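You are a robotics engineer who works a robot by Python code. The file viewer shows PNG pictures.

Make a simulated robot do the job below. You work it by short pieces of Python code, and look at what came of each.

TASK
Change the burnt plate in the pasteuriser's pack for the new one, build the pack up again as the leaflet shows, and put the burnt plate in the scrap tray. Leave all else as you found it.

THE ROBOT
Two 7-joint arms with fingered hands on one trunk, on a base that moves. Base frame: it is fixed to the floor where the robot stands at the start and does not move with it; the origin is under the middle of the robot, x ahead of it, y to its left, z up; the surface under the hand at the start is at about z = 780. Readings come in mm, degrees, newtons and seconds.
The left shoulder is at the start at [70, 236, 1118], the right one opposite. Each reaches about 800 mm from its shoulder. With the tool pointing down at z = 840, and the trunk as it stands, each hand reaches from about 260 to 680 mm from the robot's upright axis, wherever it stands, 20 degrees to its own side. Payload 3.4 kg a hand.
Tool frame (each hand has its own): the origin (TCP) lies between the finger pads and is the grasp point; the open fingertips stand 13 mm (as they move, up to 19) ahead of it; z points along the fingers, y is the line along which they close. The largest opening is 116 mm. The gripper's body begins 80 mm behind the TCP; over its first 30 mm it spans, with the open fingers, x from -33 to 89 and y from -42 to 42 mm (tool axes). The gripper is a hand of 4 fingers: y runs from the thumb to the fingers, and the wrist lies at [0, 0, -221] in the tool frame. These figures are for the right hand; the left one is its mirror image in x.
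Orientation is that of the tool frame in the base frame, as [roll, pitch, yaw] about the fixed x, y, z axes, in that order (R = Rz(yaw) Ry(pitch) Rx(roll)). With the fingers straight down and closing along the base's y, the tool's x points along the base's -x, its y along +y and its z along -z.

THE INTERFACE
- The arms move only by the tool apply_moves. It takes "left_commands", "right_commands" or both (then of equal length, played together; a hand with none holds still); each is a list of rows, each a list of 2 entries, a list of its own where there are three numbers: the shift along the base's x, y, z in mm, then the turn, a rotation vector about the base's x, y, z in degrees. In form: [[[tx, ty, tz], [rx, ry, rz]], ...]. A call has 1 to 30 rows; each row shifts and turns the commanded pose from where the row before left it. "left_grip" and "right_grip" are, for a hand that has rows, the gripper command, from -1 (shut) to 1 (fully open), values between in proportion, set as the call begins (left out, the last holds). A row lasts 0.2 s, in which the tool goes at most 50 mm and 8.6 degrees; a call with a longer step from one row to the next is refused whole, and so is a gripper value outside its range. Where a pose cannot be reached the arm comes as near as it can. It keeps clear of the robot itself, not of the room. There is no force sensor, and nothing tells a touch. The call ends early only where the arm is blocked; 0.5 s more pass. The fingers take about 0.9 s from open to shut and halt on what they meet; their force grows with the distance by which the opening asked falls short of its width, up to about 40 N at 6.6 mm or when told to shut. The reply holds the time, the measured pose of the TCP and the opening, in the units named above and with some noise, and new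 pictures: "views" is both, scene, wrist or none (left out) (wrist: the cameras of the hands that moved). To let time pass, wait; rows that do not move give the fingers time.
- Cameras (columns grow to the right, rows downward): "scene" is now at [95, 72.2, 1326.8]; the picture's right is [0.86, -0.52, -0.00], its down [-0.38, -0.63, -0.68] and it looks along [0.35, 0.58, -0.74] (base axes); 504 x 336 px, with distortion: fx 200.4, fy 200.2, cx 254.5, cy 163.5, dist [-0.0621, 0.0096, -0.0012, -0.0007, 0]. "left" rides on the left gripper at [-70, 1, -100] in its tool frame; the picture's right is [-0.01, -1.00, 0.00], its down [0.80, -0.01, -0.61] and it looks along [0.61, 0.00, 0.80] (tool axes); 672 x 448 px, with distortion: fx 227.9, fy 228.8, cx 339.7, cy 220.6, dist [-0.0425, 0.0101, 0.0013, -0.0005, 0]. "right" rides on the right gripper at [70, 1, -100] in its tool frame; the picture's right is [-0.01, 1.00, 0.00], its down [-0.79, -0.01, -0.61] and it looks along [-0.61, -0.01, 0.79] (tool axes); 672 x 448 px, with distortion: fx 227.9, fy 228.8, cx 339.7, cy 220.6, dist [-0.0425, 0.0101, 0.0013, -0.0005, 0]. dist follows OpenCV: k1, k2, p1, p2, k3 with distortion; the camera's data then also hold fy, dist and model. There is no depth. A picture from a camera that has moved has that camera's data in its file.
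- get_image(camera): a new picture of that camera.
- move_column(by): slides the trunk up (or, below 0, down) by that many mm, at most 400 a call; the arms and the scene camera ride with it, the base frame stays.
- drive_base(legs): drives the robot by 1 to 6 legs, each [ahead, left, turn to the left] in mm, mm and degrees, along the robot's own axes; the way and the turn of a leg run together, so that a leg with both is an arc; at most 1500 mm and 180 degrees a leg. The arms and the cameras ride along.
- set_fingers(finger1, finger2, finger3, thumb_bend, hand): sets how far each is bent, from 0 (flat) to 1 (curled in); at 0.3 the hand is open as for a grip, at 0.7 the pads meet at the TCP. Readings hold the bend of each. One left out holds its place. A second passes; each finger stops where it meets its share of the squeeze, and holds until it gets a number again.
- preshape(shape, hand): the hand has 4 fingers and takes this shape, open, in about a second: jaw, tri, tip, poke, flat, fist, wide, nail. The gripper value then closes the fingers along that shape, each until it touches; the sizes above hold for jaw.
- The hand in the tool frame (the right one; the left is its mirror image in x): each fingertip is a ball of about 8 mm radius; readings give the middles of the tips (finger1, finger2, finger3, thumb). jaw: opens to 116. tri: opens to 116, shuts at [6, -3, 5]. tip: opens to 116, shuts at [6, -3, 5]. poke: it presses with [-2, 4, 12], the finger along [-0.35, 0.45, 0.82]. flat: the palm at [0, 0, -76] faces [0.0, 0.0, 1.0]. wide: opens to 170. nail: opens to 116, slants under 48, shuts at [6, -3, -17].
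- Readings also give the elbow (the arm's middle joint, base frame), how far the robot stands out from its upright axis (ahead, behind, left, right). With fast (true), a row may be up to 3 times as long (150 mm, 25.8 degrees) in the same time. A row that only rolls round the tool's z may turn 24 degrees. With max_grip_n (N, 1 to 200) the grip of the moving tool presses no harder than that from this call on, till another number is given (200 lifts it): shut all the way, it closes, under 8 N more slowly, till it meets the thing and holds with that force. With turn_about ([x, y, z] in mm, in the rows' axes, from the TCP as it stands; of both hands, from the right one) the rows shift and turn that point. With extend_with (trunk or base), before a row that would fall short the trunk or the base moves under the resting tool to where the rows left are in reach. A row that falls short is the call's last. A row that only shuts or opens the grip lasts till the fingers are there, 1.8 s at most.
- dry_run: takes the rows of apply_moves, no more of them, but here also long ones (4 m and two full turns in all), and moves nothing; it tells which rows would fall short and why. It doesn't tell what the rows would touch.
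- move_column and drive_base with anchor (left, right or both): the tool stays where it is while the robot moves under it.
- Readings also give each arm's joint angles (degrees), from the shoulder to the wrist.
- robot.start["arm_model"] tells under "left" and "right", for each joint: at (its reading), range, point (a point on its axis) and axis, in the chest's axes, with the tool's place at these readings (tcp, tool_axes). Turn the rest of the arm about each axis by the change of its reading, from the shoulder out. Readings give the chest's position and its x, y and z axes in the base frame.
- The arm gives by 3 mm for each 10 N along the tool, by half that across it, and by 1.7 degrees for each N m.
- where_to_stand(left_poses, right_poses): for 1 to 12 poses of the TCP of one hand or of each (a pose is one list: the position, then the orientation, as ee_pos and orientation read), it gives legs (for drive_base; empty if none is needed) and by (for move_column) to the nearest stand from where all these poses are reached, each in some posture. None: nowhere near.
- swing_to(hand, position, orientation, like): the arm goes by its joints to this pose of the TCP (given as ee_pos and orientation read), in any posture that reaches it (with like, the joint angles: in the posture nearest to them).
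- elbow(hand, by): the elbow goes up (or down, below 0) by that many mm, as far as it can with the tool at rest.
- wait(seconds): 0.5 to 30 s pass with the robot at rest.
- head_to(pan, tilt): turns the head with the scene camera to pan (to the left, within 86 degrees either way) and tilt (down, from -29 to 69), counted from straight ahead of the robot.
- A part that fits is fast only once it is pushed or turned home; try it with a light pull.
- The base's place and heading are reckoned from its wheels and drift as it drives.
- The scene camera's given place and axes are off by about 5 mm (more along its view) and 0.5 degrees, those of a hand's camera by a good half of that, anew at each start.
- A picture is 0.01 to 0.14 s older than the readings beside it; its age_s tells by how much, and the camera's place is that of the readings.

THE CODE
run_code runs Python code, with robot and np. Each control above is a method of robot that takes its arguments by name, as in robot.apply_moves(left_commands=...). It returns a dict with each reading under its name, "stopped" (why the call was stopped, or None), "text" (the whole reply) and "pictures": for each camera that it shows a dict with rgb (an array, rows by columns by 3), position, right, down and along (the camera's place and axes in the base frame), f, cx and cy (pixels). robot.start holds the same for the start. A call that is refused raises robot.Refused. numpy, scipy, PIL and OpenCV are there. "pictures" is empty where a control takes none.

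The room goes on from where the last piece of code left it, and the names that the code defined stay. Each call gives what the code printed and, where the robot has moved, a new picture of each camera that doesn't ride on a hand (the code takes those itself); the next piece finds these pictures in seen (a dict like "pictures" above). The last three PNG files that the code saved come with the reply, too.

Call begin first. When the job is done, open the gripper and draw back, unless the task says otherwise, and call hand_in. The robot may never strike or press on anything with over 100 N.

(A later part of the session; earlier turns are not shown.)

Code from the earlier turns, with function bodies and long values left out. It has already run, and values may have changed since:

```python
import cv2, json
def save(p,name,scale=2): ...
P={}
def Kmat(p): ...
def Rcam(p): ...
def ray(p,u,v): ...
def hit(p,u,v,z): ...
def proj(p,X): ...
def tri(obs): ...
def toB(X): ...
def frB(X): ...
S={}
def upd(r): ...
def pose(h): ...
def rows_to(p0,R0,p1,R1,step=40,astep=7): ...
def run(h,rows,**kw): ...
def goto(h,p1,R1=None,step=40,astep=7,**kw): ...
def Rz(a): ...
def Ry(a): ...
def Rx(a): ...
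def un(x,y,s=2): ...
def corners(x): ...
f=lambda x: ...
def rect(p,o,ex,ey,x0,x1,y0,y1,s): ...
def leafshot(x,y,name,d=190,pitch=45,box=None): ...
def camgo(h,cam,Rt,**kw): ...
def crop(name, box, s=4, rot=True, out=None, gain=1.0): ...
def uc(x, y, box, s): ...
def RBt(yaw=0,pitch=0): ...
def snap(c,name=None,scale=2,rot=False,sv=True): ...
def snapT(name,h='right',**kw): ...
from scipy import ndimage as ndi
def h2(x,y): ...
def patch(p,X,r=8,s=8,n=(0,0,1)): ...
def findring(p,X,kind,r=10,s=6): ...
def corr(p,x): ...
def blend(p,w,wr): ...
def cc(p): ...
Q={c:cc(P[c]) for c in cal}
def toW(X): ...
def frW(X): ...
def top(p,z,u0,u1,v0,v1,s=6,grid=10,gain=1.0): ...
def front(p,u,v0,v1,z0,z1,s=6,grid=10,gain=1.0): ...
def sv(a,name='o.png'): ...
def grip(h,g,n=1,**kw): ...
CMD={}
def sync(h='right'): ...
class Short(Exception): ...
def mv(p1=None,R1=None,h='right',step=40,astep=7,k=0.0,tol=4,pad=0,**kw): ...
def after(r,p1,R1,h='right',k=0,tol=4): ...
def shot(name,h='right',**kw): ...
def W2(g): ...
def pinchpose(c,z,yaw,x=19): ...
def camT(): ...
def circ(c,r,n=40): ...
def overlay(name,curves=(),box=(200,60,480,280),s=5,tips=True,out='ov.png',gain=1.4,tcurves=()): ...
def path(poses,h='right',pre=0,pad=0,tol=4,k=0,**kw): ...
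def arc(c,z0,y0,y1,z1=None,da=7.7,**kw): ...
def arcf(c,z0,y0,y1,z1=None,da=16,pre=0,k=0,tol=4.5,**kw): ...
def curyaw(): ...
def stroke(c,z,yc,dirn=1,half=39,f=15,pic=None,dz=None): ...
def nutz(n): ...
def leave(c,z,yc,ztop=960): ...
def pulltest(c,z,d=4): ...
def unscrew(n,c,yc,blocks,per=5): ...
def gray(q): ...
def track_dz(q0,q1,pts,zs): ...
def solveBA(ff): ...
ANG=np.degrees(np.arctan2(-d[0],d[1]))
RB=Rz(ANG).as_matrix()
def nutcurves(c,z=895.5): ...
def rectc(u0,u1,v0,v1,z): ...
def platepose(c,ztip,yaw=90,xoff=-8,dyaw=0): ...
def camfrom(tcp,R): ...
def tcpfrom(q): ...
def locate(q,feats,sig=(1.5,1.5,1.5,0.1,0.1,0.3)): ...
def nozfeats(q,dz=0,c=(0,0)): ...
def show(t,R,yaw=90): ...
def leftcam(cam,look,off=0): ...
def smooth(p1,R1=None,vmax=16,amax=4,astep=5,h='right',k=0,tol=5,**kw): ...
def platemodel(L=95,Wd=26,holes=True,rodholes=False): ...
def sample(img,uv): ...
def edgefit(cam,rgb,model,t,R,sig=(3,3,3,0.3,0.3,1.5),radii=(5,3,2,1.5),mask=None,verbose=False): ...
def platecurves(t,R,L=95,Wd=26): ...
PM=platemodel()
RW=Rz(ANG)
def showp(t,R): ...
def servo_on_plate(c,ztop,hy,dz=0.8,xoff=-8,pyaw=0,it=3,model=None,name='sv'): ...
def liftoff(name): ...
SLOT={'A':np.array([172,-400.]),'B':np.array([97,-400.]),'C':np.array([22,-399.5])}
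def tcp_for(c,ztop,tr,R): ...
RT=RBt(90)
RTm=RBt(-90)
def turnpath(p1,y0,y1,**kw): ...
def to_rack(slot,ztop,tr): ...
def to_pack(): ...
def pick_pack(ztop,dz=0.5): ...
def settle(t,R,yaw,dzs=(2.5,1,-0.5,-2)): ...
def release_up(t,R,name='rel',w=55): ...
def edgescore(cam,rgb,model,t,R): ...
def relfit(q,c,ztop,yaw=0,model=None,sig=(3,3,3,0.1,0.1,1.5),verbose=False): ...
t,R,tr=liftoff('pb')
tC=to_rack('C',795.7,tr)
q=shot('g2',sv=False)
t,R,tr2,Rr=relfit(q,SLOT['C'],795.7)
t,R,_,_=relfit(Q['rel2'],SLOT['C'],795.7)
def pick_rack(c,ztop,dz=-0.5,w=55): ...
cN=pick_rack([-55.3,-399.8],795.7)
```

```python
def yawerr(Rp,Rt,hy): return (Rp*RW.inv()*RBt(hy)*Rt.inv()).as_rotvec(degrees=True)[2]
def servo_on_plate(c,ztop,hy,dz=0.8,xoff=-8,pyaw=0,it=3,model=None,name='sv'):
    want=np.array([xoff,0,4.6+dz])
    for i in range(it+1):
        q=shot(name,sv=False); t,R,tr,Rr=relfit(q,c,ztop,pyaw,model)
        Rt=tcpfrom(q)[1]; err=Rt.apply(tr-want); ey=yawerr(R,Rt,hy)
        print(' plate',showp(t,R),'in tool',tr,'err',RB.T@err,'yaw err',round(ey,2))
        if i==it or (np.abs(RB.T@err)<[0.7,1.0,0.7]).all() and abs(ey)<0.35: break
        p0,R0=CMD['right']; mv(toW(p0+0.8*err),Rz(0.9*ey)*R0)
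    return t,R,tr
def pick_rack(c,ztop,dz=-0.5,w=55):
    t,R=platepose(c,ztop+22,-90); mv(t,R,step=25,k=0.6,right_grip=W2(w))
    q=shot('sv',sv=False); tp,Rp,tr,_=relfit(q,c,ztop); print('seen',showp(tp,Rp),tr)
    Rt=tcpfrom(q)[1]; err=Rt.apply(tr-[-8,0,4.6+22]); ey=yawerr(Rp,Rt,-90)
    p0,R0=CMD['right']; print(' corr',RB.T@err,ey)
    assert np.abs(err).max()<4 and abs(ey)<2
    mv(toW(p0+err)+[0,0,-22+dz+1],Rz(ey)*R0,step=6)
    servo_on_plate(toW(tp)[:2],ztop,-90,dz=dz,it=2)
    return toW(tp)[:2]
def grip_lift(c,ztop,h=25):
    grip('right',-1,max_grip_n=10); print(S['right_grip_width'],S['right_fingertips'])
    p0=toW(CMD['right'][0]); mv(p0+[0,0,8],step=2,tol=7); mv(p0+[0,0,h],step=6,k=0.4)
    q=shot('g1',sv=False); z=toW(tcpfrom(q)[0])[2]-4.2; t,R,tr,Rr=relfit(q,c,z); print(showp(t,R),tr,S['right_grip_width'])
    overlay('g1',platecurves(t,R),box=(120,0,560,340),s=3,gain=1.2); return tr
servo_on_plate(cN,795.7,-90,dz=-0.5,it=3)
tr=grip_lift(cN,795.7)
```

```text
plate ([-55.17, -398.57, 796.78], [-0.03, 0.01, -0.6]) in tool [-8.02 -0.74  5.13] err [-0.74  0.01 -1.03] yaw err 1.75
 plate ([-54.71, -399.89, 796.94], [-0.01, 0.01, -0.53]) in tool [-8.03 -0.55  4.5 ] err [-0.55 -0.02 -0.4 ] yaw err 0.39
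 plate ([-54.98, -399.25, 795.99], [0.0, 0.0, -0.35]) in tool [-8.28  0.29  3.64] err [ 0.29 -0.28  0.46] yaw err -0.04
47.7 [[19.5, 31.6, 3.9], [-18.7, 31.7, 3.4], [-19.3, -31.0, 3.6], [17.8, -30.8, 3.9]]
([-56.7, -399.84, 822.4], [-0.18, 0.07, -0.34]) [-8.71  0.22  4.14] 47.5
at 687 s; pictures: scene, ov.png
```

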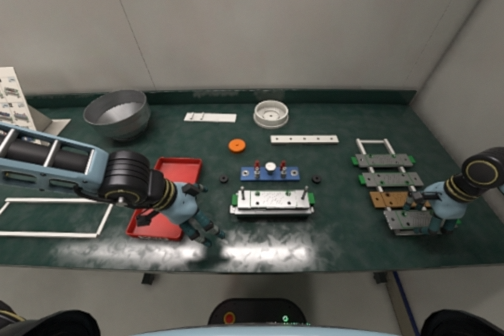

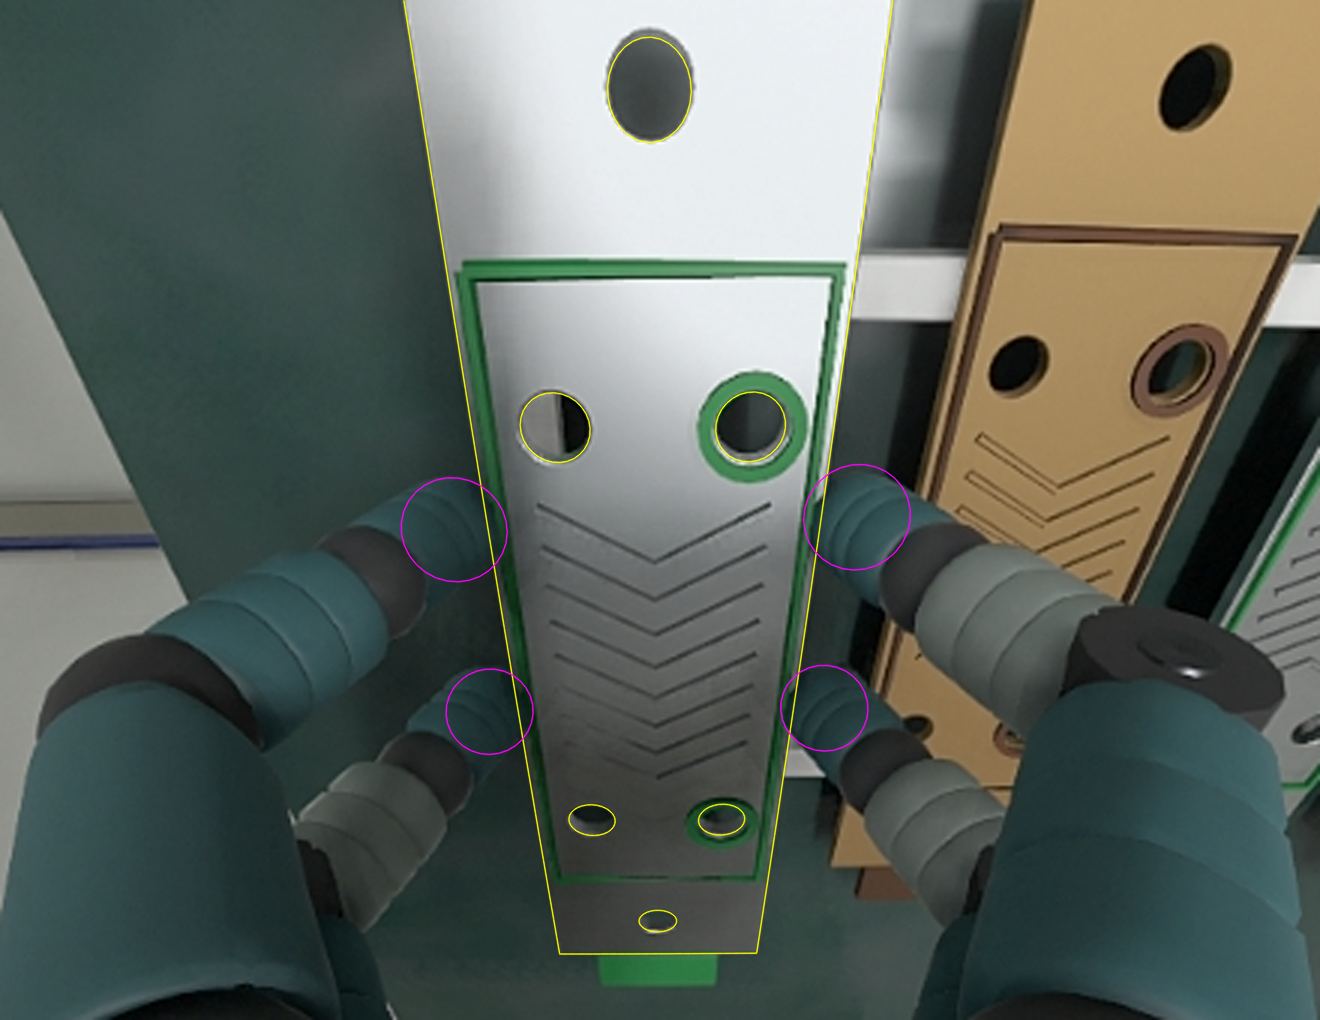

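```python
def platemodel2():
    pts,nrm,grp=platemodel(rodholes=True)
    pts=pts.copy(); m=grp>=8; pts[m]+=0.3*nrm[m]
    keep=grp!=9
    return pts[keep],nrm[keep],grp[keep]
PM3=platemodel2()
def rodtip(q,c=(0,-80),z=901.0,r=7):
    s=10; a=rect(q,frW([c[0],c[1],z]),frB([0,-1,0]),frB([-1,0,0]),-r,r,-r,r,s).astype(np.float32).mean(2)
    yy,xx=np.mgrid[-38:39,-38:39]/s; rr=np.hypot(xx,yy); T=ndi.gaussian_filter((rr<3.0).astype(np.float32),2); M=(rr<3.7).astype(np.float32)
    res=np.nan_to_num(cv2.matchTemplate(a,T,cv2.TM_CCOEFF_NORMED,mask=M),posinf=0,neginf=0)
    iy,ix=np.unravel_index(res.argmax(),res.shape)
    return np.array([c[0]-((iy+38)/s-r),c[1]-((ix+38)/s-r)]),res.max()
for n in('pk0','pk930','pk900','pk1','p9_900','p9_913','p8_900','p8_913','p7_900','p7_913','pb_900','pb_913'): print(n,rodtip(Q[n]))
def to_rods(tr,c=(-0.4,0.0)):
    p0=toW(CMD['right'][0]); smooth([p0[0],p0[1],900],None,vmax=25,amax=8)
    turnpath([20,-150,940],-90,90,k=0.3)
    t=tcp_for(c,925,tr,RBt(89.85)); smooth(t,RBt(89.85),vmax=30,amax=10,k=0.6)
    print(mv(t-[0,0,16],step=6,k=0.5))
def align_view(name='al',model=None,zoff=4.2):
    q=shot(name,sv=False); z=toW(tcpfrom(q)[0])[2]-zoff
    t,R,tr,Rr=relfit(q,[-0.4,0],z,model=model or PM3)
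    hole=toW(t+R.apply([0,-80,0])); far=toW(t+R.apply([0,80,0])); rod,sc=rodtip(q,c=hole[:2])
    print('plate',showp(t,R),'tool',tr,'| hole',hole[:2],'rod',rod,round(float(sc),2),'near err',rod-hole[:2],'far hole',far)
    a=overlay(name,platecurves(t,R)+[circ([*rod,901],3)],box=(290,0,390,80),s=7,gain=1.0,out=None,tips=False)
    shot('l2',h='left',sv=False); b=P['l2']['rgb'][::-1,::-1][100:180,275:375]; b=cv2.resize(b,None,fx=7,fy=7,interpolation=cv2.INTER_CUBIC)
    sv(np.hstack([a,b]))
    return rod-hole[:2],showp(t,R)[1][2],hole[2]
to_rods(tr); align_view()
```

```text
pk0 (array([ -0.9, -79.9]), np.float32(0.966652))
pk930 (array([ -0.7, -79.6]), np.float32(0.97178715))
pk900 (array([ -0.4, -80. ]), np.float32(0.9731205))
pk1 (array([ -0.1, -80.5]), np.float32(0.9739759))
p9_900 (array([ -1.1, -80.4]), np.float32(0.97306114))
p9_913 (array([ -0.9, -78.9]), np.float32(0.98489285))
p8_900 (array([ -0.4, -79.3]), np.float32(0.9728553))
p8_913 (array([ -0.5, -79.5]), np.float32(0.9821928))
p7_900 (array([ -0.5, -80.4]), np.float32(0.9732414))
p7_913 (array([ -0.1, -80.1]), np.float32(0.97823524))
pb_900 (array([  0. , -79.5]), np.float32(0.9750928))
pb_913 (array([ -1.2, -80. ]), np.float32(0.9713793))
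(array([-0.47, -1.08, -0.36]), array([-0.09,  0.1 ,  0.19]))
plate ([-0.99, -1.22, 908.64], [-0.22, 0.08, 0.06]) tool [-8.52  0.23  4.14] | hole [ -0.91 -81.22] rod [ -0.81 -80.52] 0.98 near err [0.1 0.7] far hole [ -1.07  78.78 908.33]
at 700 s; pictures: scene, o.png
```

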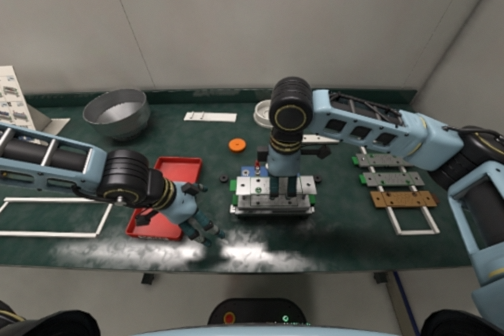

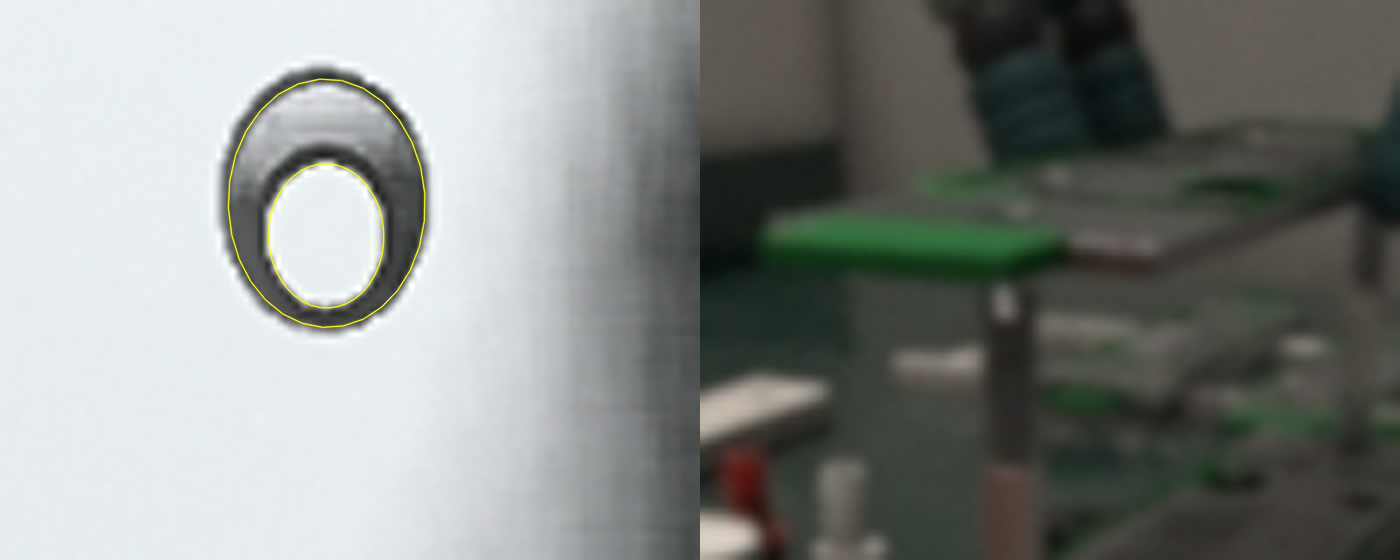

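```python
def nudge(d,dyaw=0,step=2,tol=6):
    p0,R0=CMD['right']; return mv(toW(p0)+np.array(d,float),Rz(dyaw)*R0,step=step,tol=tol)
nudge([0.2,0.6,-2],-0.1); align_view()
nudge([0,0,-7],step=1.2); print(show(*sync()),toW(CMD['right'][0])); align_view()
```

```text
plate ([0.43, -0.43, 905.8], [-0.21, 0.08, 0.07]) tool [-8.7   0.25  4.3 ] | hole [  0.52 -80.43] rod [ -0.18 -79.93] 0.98 near err [-0.7  0.5] far hole [  0.33  79.57 905.5 ]
([1.51, -9.45, 902.14], [-0.18, 0.17, 0.16]) [ -0.24  -8.66 903.96]
plate ([1.16, -0.93, 897.93], [-0.32, 0.13, -0.06]) tool [-8.53  0.25  4.17] | hole [  1.07 -80.93] rod [  0.27 -80.13] 0.98 near err [-0.8  0.8] far hole [  1.25  79.07 897.48]
at 702 s; pictures: scene, o.png
```

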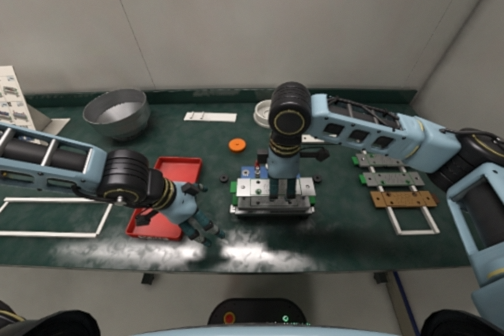

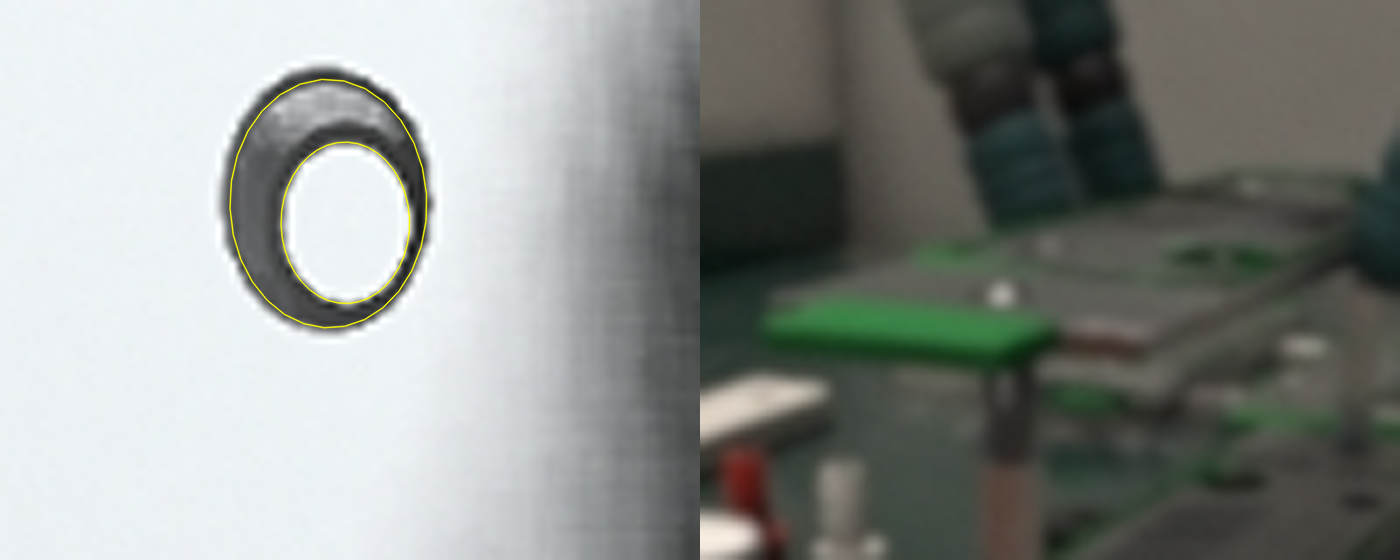

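```python
def slide_down(ztop,tr,corr_=(0,0)):
    CMD['right']=(np.r_[CMD['right'][0][:2],sync()[0][2]],CMD['right'][1])
    nudge([corr_[0],corr_[1],-6],step=2)
    p0=toW(CMD['right'][0]); zt=ztop+tr[2]
    n=max(1,int((p0[2]-zt-5)//15))
    for z in np.linspace(p0[2],zt+5,n+1)[1:]:
        mv([p0[0],p0[1],z],step=3,tol=4.5); print(round(z,1),show(*sync()))
    for dz in(2,0.5,-1,-2.5):
        mv([p0[0],p0[1],zt+dz],step=2,tol=6); print(dz,show(*sync()))
    q=shot('g2',sv=False); t,R,tr2,Rr=relfit(q,[-0.4,0],ztop); print(showp(t,R),tr2)
    shot('l2',h='left',sv=False); crop('l2',(520,220,880,520),s=3,gain=1.3,out='t2.png')
    return np.array([p0[0],p0[1],zt])
tz=slide_down(848.7,tr,(-0.9,0.6))
```

```text
877.0 ([-0.94, -8.89, 878.39], [-0.17, 0.17, 0.28])
857.8 ([-1.08, -8.87, 859.88], [-0.18, 0.11, 0.16])
2 ([-1.11, -8.7, 856.61], [-0.25, 0.17, 0.19])
0.5 ([-1.1, -8.68, 856.43], [-0.24, 0.16, 0.27])
-1 ([-1.73, -9.07, 853.91], [-0.19, 0.23, 0.24])
-2.5 ([0.08, -7.78, 852.25], [-0.18, 0.2, 0.15])
([-0.11, 1.04, 848.19], [0.06, -0.01, -0.11]) [-8.69  0.16  4.08]
at 709 s; pictures: scene, t2.png
```

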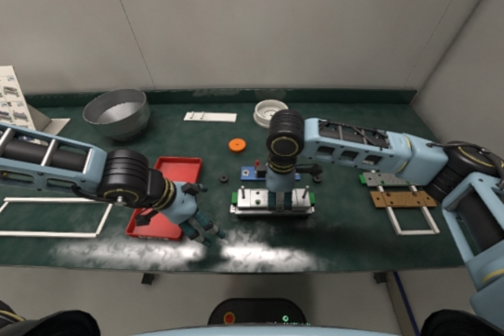

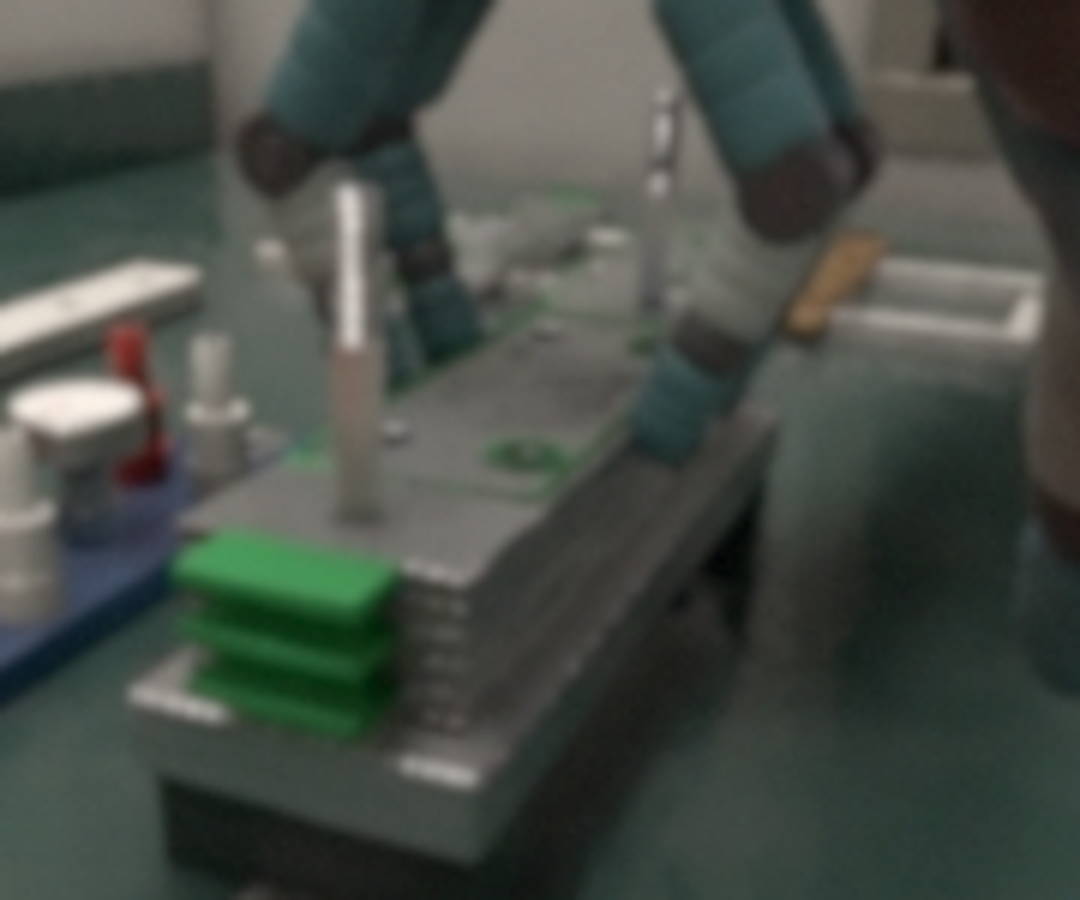

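```python
def release_pack(ztop):
    nudge([0,0,-1.5]); print(show(*sync())); nudge([0,0,1.5])
    grip('right',W2(62)); p0=toW(CMD['right'][0])
    mv([p0[0],p0[1],ztop+30],step=10,k=0.7,tol=6)
    q=shot('rel2',sv=False); t,R,_,_=relfit(q,[-0.4,0],ztop); print('placed',showp(t,R))
    mv([0,-8.5,940],RT,k=0.4)
def go_rack(c):
    smooth([20,-150,940],RT,vmax=40,amax=15)
    turnpath([c[0]-20,c[1]+20,880],90,-90,k=0.4)
release_pack(848.7)
go_rack([94.3,-400.3]); c=pick_rack([94.3,-400.3],795.7); tr=grip_lift(c,795.7)
```

```text
([0.18, -7.83, 852.12], [-0.11, 0.14, 0.15])
placed ([-0.38, 1.03, 847.94], [0.48, -0.18, 0.04])
seen ([93.72, -400.18, 795.23], [-0.34, 0.11, -0.12]) [-7.64 -1.28 27.01]
 corr [-1.28  0.36 -0.41] -0.10492457899559539
 plate ([94.0, -398.92, 795.45], [-0.26, 0.09, -0.15]) in tool [-7.71  0.04  4.39] err [ 0.04  0.29 -0.29] yaw err -0.13
47.1 [[18.5, 32.4, 4.7], [-19.2, 32.4, 5.1], [-18.5, -31.8, 4.3], [18.0, -30.7, 3.4]]
([93.91, -400.78, 820.41], [-0.04, 0.0, -0.29]) [-7.89  0.29  4.32] 47.0
at 729 s; pictures: scene, ov.png
```

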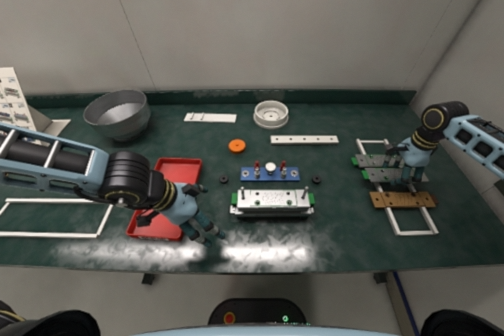

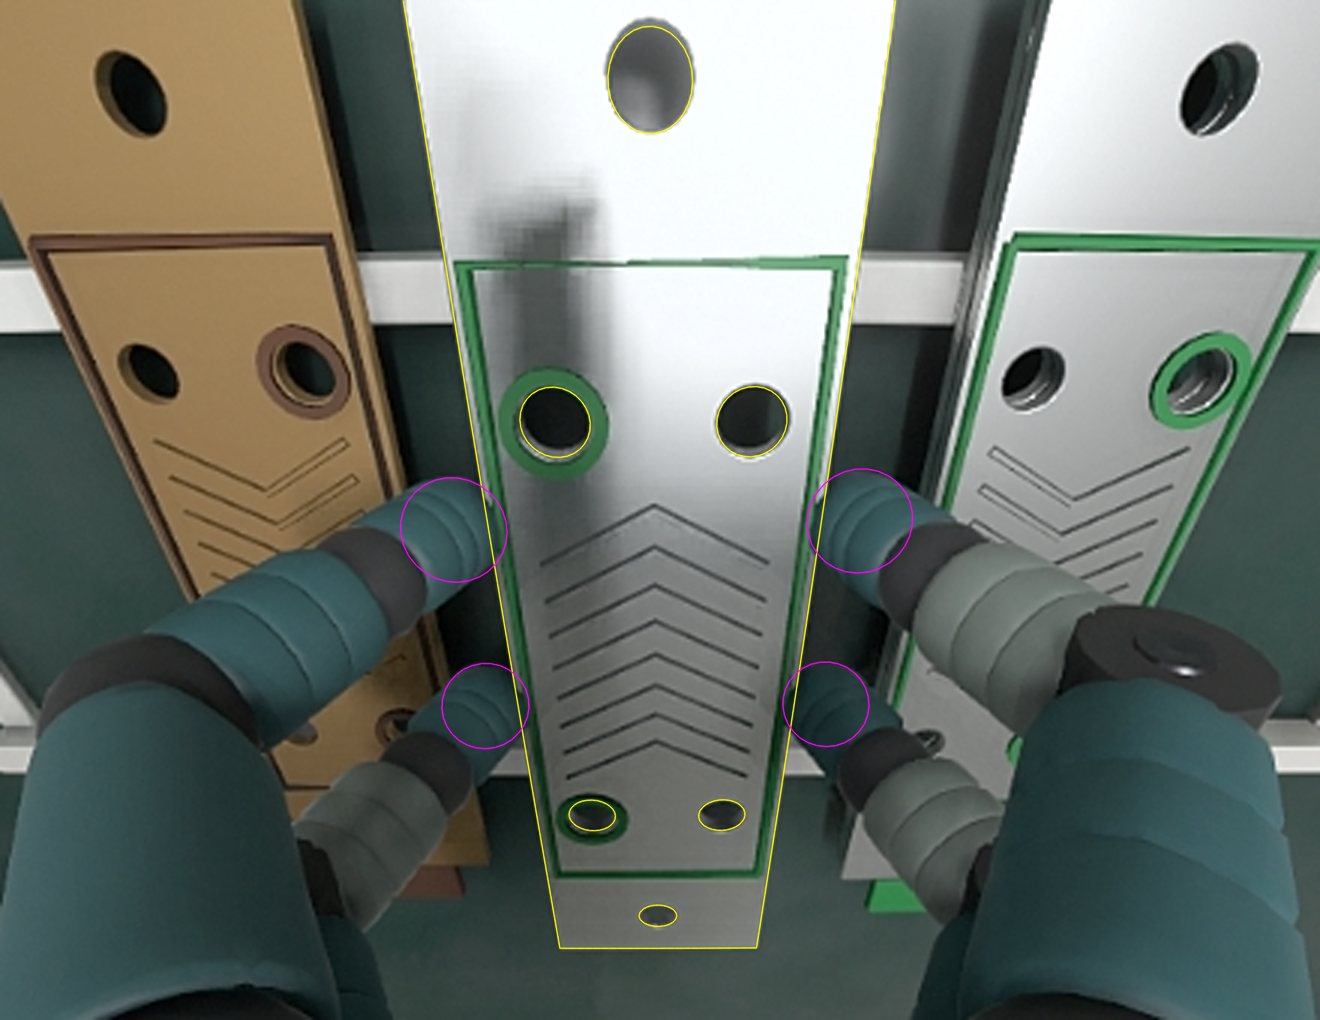

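```python
def start_on_rods(tr):
    to_rods(tr); e,yw,z=align_view()
    for i in range(3):
        if np.abs(e).max()<0.75 and abs(yw+0.08)<0.3 and z<907.5: break
        nudge([0.7*e[0],0.7*e[1],min(0,906.8-z)],-0.7*(yw+0.08)); e,yw,z=align_view()
    assert np.abs(e).max()<1.2 and abs(yw+0.08)<0.4
    nudge([0.4*e[0],0.4*e[1],898.5-z],step=1.2); print(show(*sync()),toW(CMD['right'][0])); return align_view()
e,yw,z=start_on_rods(tr)
```

```text
(array([-0.74, -0.83, -0.04]), array([-0.07,  0.02, -0.1 ]))
plate ([-1.11, -0.97, 908.79], [-0.08, 0.04, -0.25]) tool [-7.75  0.2   4.43] | hole [ -1.45 -80.97] rod [ -0.95 -80.07] 0.98 near err [0.5 0.9] far hole [ -0.76  79.02 908.67]
plate ([-0.5, 0.1, 907.09], [-0.04, 0.02, -0.21]) tool [-7.71  0.19  4.4 ] | hole [ -0.8 -79.9] rod [ -0.4 -79.4] 0.98 near err [0.4 0.5] far hole [ -0.2   80.1  907.04]
([-0.66, -6.96, 903.5], [-0.07, 0.09, -0.14]) [  0.01  -7.48 902.56]
plate ([-0.82, 0.91, 899.07], [-0.03, 0.01, -0.14]) tool [-7.76  0.19  4.37] | hole [ -1.01 -79.09] rod [ -0.51 -79.59] 0.98 near err [ 0.5 -0.5] far hole [ -0.64  80.91 899.03]
at 745 s; pictures: scene, o.png
```

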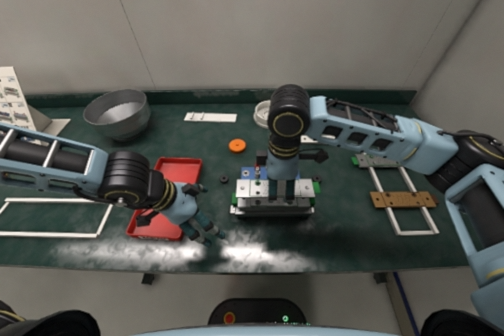

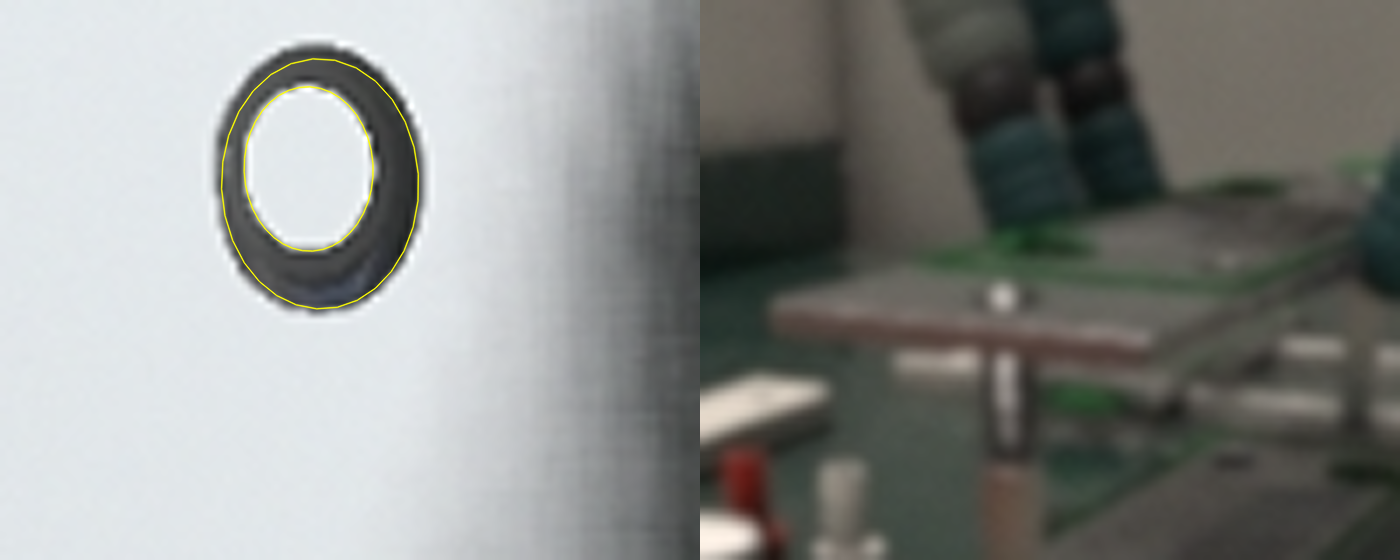

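```python
tz=slide_down(853.4,tr,(0.1,-0.6))
zz=toW(sync()[0])[2]-tr[2]; print(zz); assert abs(zz-853.4)<1.5
release_pack(853.4)
go_rack([171.4,-400.1]); c=pick_rack([171.4,-400.1],800.7,dz=0.0,w=58); tr=grip_lift(c,800.7,h=14)
```

```text
880.1 ([-0.36, -7.9, 878.77], [-0.13, 0.13, -0.13])
862.7 ([-0.16, -8.87, 861.88], [-0.06, 0.2, -0.2])
2 ([-0.93, -7.76, 858.43], [-0.13, 0.14, -0.24])
0.5 ([-0.67, -8.27, 858.0], [-0.12, 0.09, -0.17])
-1 ([-0.72, -8.29, 857.81], [-0.07, 0.07, -0.17])
-2.5 ([-1.2, -8.5, 856.99], [0.02, -0.01, -0.13])
([-1.3, -0.42, 853.19], [0.25, -0.09, -0.17]) [-7.99  0.11  3.86]
852.6666635814465
([-0.34, -8.28, 856.44], [0.08, -0.12, -0.2])
placed ([-0.52, -0.3, 853.82], [0.02, 0.0, -0.21])
seen ([172.04, -399.55, 800.9], [-0.53, 0.2, 0.26]) [-8.7  -0.52 25.36]
 corr [-0.51 -0.7   1.24] 0.03203845830150217
 plate ([171.89, -399.61, 800.1], [-0.28, 0.11, 0.25]) in tool [-7.72  0.96  7.35] err [ 0.96  0.28 -2.75] yaw err -0.0
 plate ([172.12, -400.1, 800.33], [-0.43, 0.17, 0.27]) in tool [-7.23  0.75  4.97] err [ 0.75  0.77 -0.37] yaw err 0.02
 plate ([171.29, -399.91, 801.51], [-0.47, 0.18, 0.28]) in tool [-7.83 -0.31  5.01] err [-0.31  0.17 -0.41] yaw err 0.03
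47.3 [[19.1, 32.0, 4.5], [-19.3, 30.9, 4.8], [-19.0, -30.9, 4.7], [18.3, -31.2, 4.1]]
([171.89, -399.7, 814.72], [0.01, 0.0, 0.08]) [-8.05 -0.1   4.91] 47.3
at 773 s; pictures: scene, t2.png, ov.png
```

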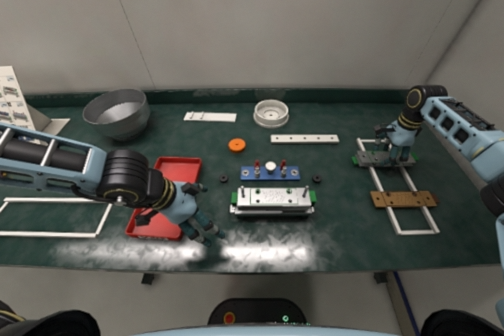

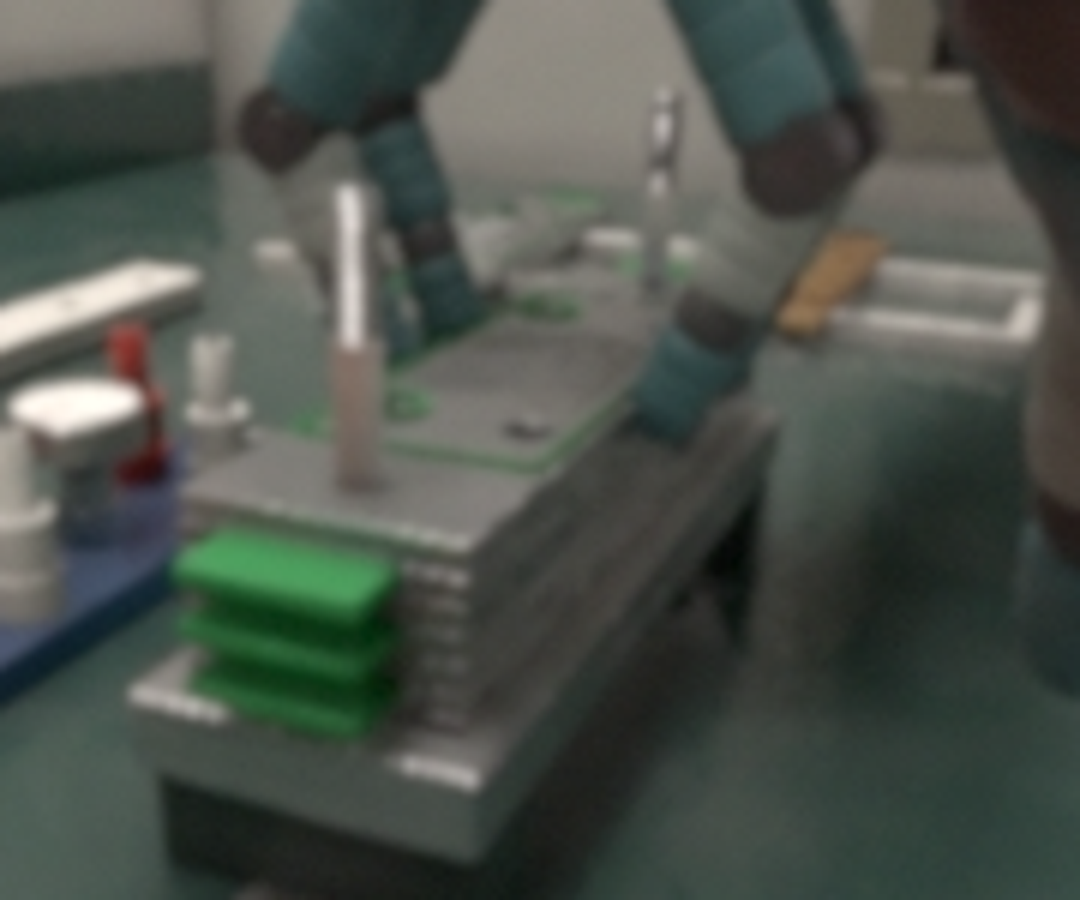

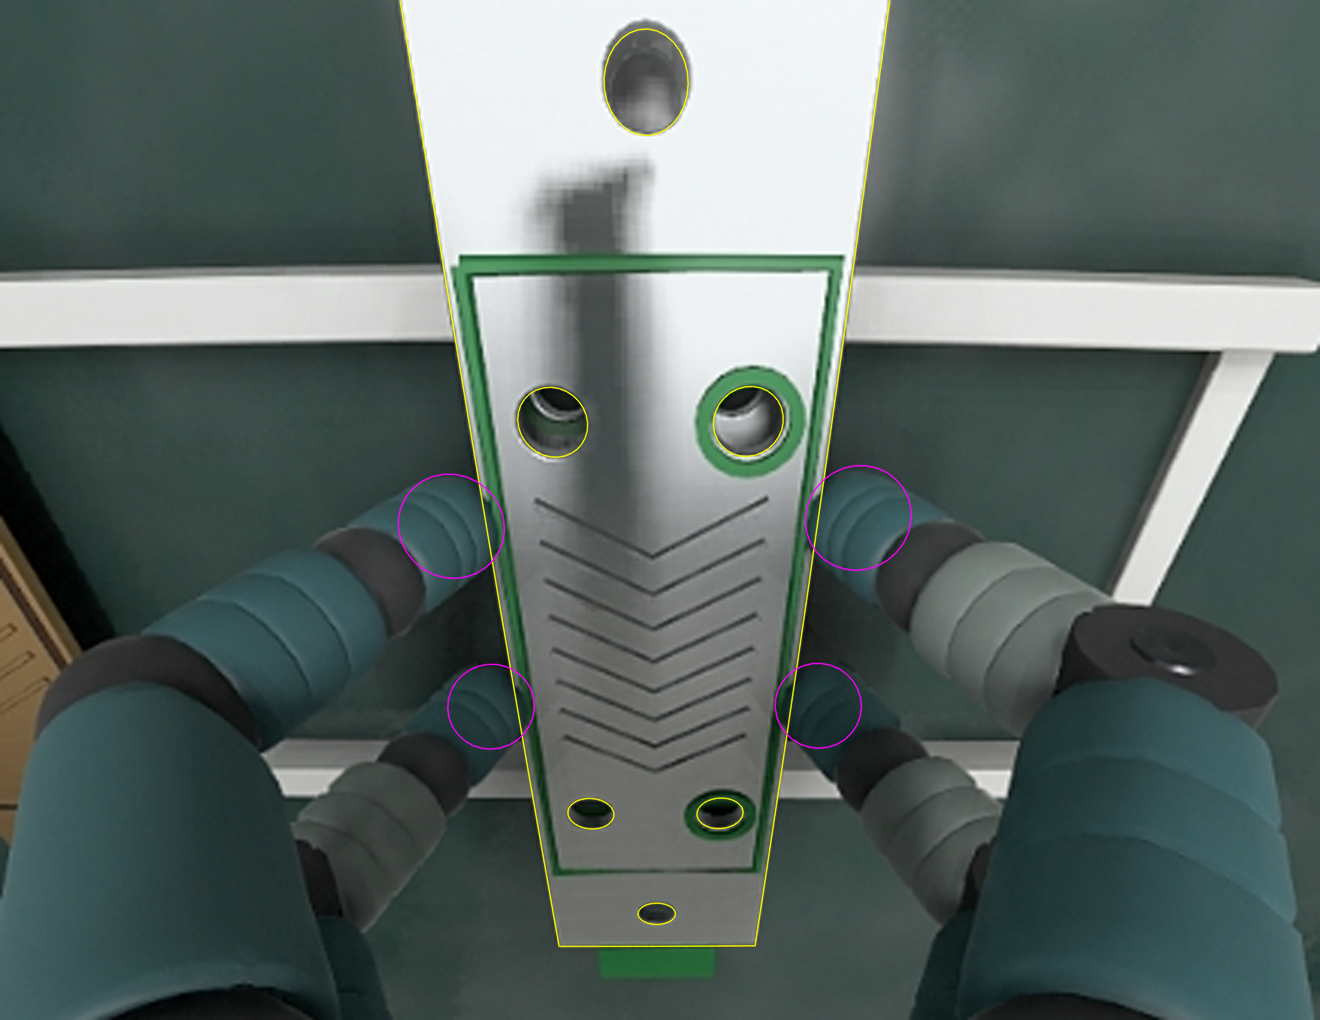

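```python
e,yw,z=start_on_rods(tr)
```

```text
(array([-0.55, -0.21, -0.26]), array([ 0.07, -0.01,  0.03]))
plate ([-0.23, -0.28, 908.75], [-0.1, 0.02, -0.04]) tool [-7.92 -0.91  4.83] | hole [ -0.28 -80.28] rod [ -0.68 -79.78] 0.98 near err [-0.4  0.5] far hole [ -0.18  79.72 908.62]
plate ([0.5, -1.15, 907.02], [-0.11, 0.03, 0.01]) tool [-7.87 -0.89  4.81] | hole [  0.52 -81.15] rod [  0.22 -81.15] 0.98 near err [-0.3  0. ] far hole [  0.48  78.84 906.86]
([-2.0, -8.64, 902.86], [0.15, -0.06, 0.09]) [ -1.2   -7.8  903.01]
plate ([-1.21, -0.62, 897.94], [-0.19, 0.07, -0.01]) tool [-7.88 -0.9   4.88] | hole [ -1.22 -80.61] rod [ -1.02 -80.31] 0.98 near err [0.2 0.3] far hole [ -1.2   79.38 897.67]
at 788 s; pictures: scene, o.png
```

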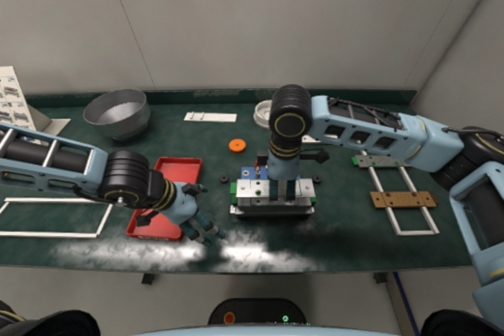

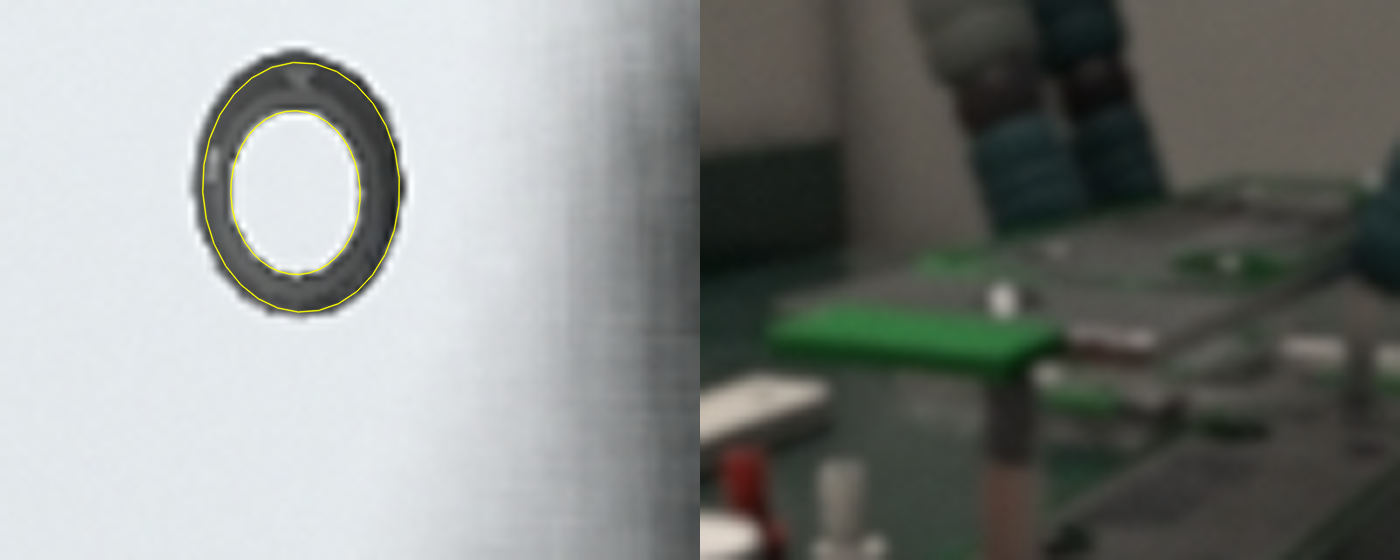

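```python
tz=slide_down(858.4,tr,(0.2,0.1))
zz=toW(sync()[0])[2]-tr[2]; print(zz); assert abs(zz-858.4)<1.6
release_pack(858.4)
go_rack([171.5,-400.1]); c=pick_rack([171.5,-400.1],795.9,dz=-0.5,w=60); tr=grip_lift(c,795.9)
```

```text
868.3 ([-0.4, -9.3, 866.93], [0.22, -0.12, 0.08])
2 ([-0.61, -7.71, 865.31], [0.2, -0.08, 0.06])
0.5 ([-1.71, -8.05, 863.91], [0.23, -0.07, 0.06])
-1 ([-0.88, -8.29, 862.2], [0.22, -0.13, 0.06])
-2.5 ([-0.88, -8.36, 862.02], [0.23, -0.19, 0.06])
([-0.04, -0.11, 857.59], [0.07, -0.02, -0.09]) [-8.12 -0.89  4.52]
857.1163820759159
([-1.49, -8.22, 862.08], [0.33, -0.17, 0.06])
placed ([-1.27, -0.18, 858.71], [0.36, -0.13, -0.1])
seen ([172.22, -398.62, 794.75], [-0.32, 0.11, 0.19]) [-6.35  0.09 26.23]
 corr [0.09 1.65 0.37] 0.33793251820079473
 plate ([171.99, -399.61, 795.19], [-0.3, 0.09, 0.23]) in tool [-9.38 -0.89  4.38] err [-0.88 -1.38 -0.28] yaw err -0.14
 plate ([171.32, -399.31, 795.78], [-0.32, 0.11, 0.09]) in tool [-7.16  0.27  3.69] err [0.26 0.84 0.41] yaw err -0.14
47.2 [[19.3, 31.3, 4.9], [-19.0, 32.3, 5.0], [-18.7, -31.6, 3.8], [18.3, -31.4, 4.2]]
([172.34, -398.37, 821.18], [0.0, 0.0, -0.01]) [-7.24  0.27  3.83] 47.2
at 815 s; pictures: scene, t2.png, ov.png
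```

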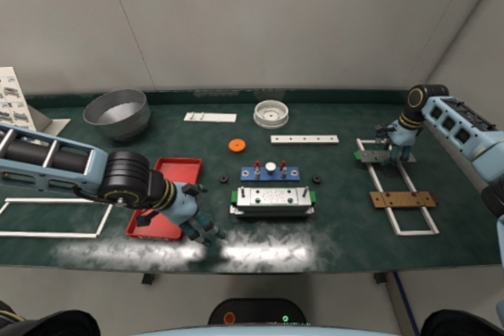

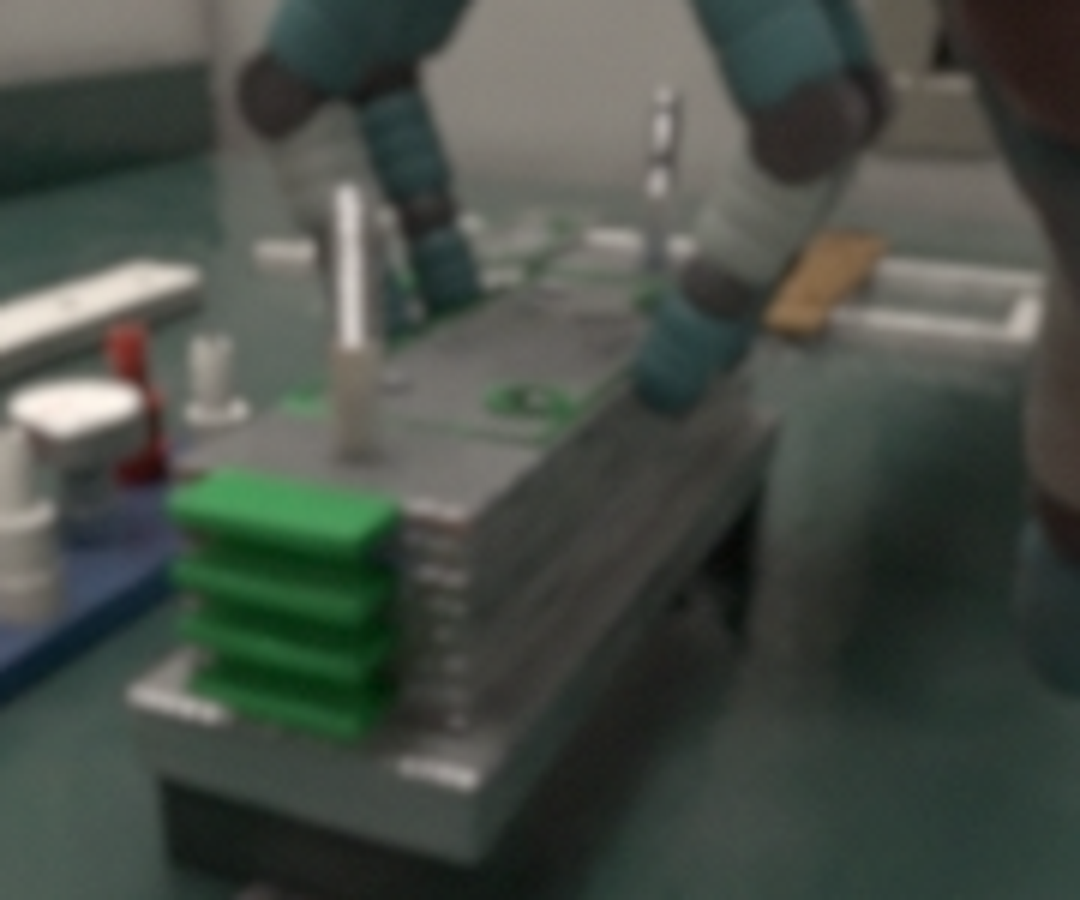

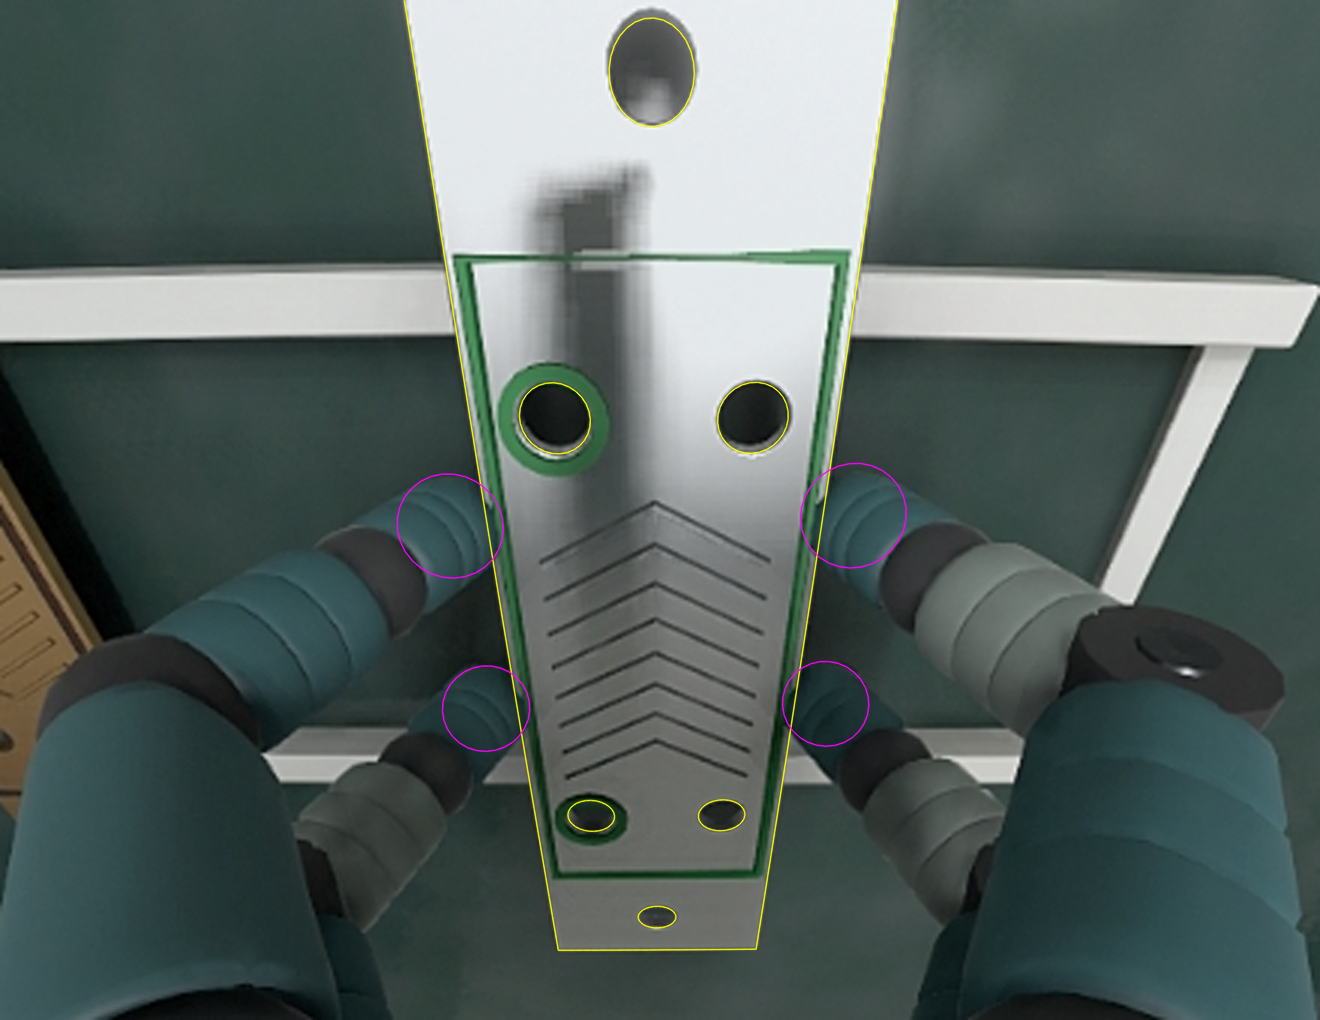

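```python
e,yw,z=start_on_rods(tr)
```

```text
(array([0.47, 0.37, 0.17]), array([-0.08,  0.14,  0.12]))
plate ([0.47, 0.14, 909.07], [-0.2, 0.09, 0.01]) tool [-7.04 -0.22  3.9 ] | hole [  0.48 -79.86] rod [ -0.22 -79.96] 0.99 near err [-0.7 -0.1] far hole [  0.45  80.14 908.79]
plate ([0.93, 0.85, 906.32], [-0.09, 0.04, -0.11]) tool [-7.03 -0.21  3.95] | hole [  0.78 -79.14] rod [ -0.02 -79.14] 0.98 near err [-0.8  0. ] far hole [  1.08  80.85 906.19]
plate ([0.92, 0.74, 906.21], [-0.06, 0.03, -0.09]) tool [-7.02 -0.21  3.97] | hole [  0.79 -79.26] rod [ -0.01 -79.16] 0.98 near err [-0.8  0.1] far hole [  1.05  80.74 906.12]
plate ([0.2, -0.62, 906.14], [-0.06, 0.02, -0.1]) tool [-7.06 -0.21  3.95] | hole [  0.06 -80.62] rod [  0.06 -80.12] 0.98 near err [0.  0.5] far hole [  0.34  79.38 906.06]
([0.3, -7.57, 901.71], [-0.13, 0.23, 0.0]) [ -1.52  -6.85 902.67]
plate ([0.6, -0.49, 897.72], [-0.13, 0.05, -0.14]) tool [-7.07 -0.22  3.91] | hole [  0.4  -80.49] rod [  0.5  -80.09] 0.98 near err [0.1 0.4] far hole [  0.79  79.51 897.53]
at 831 s; pictures: scene, o.png
```

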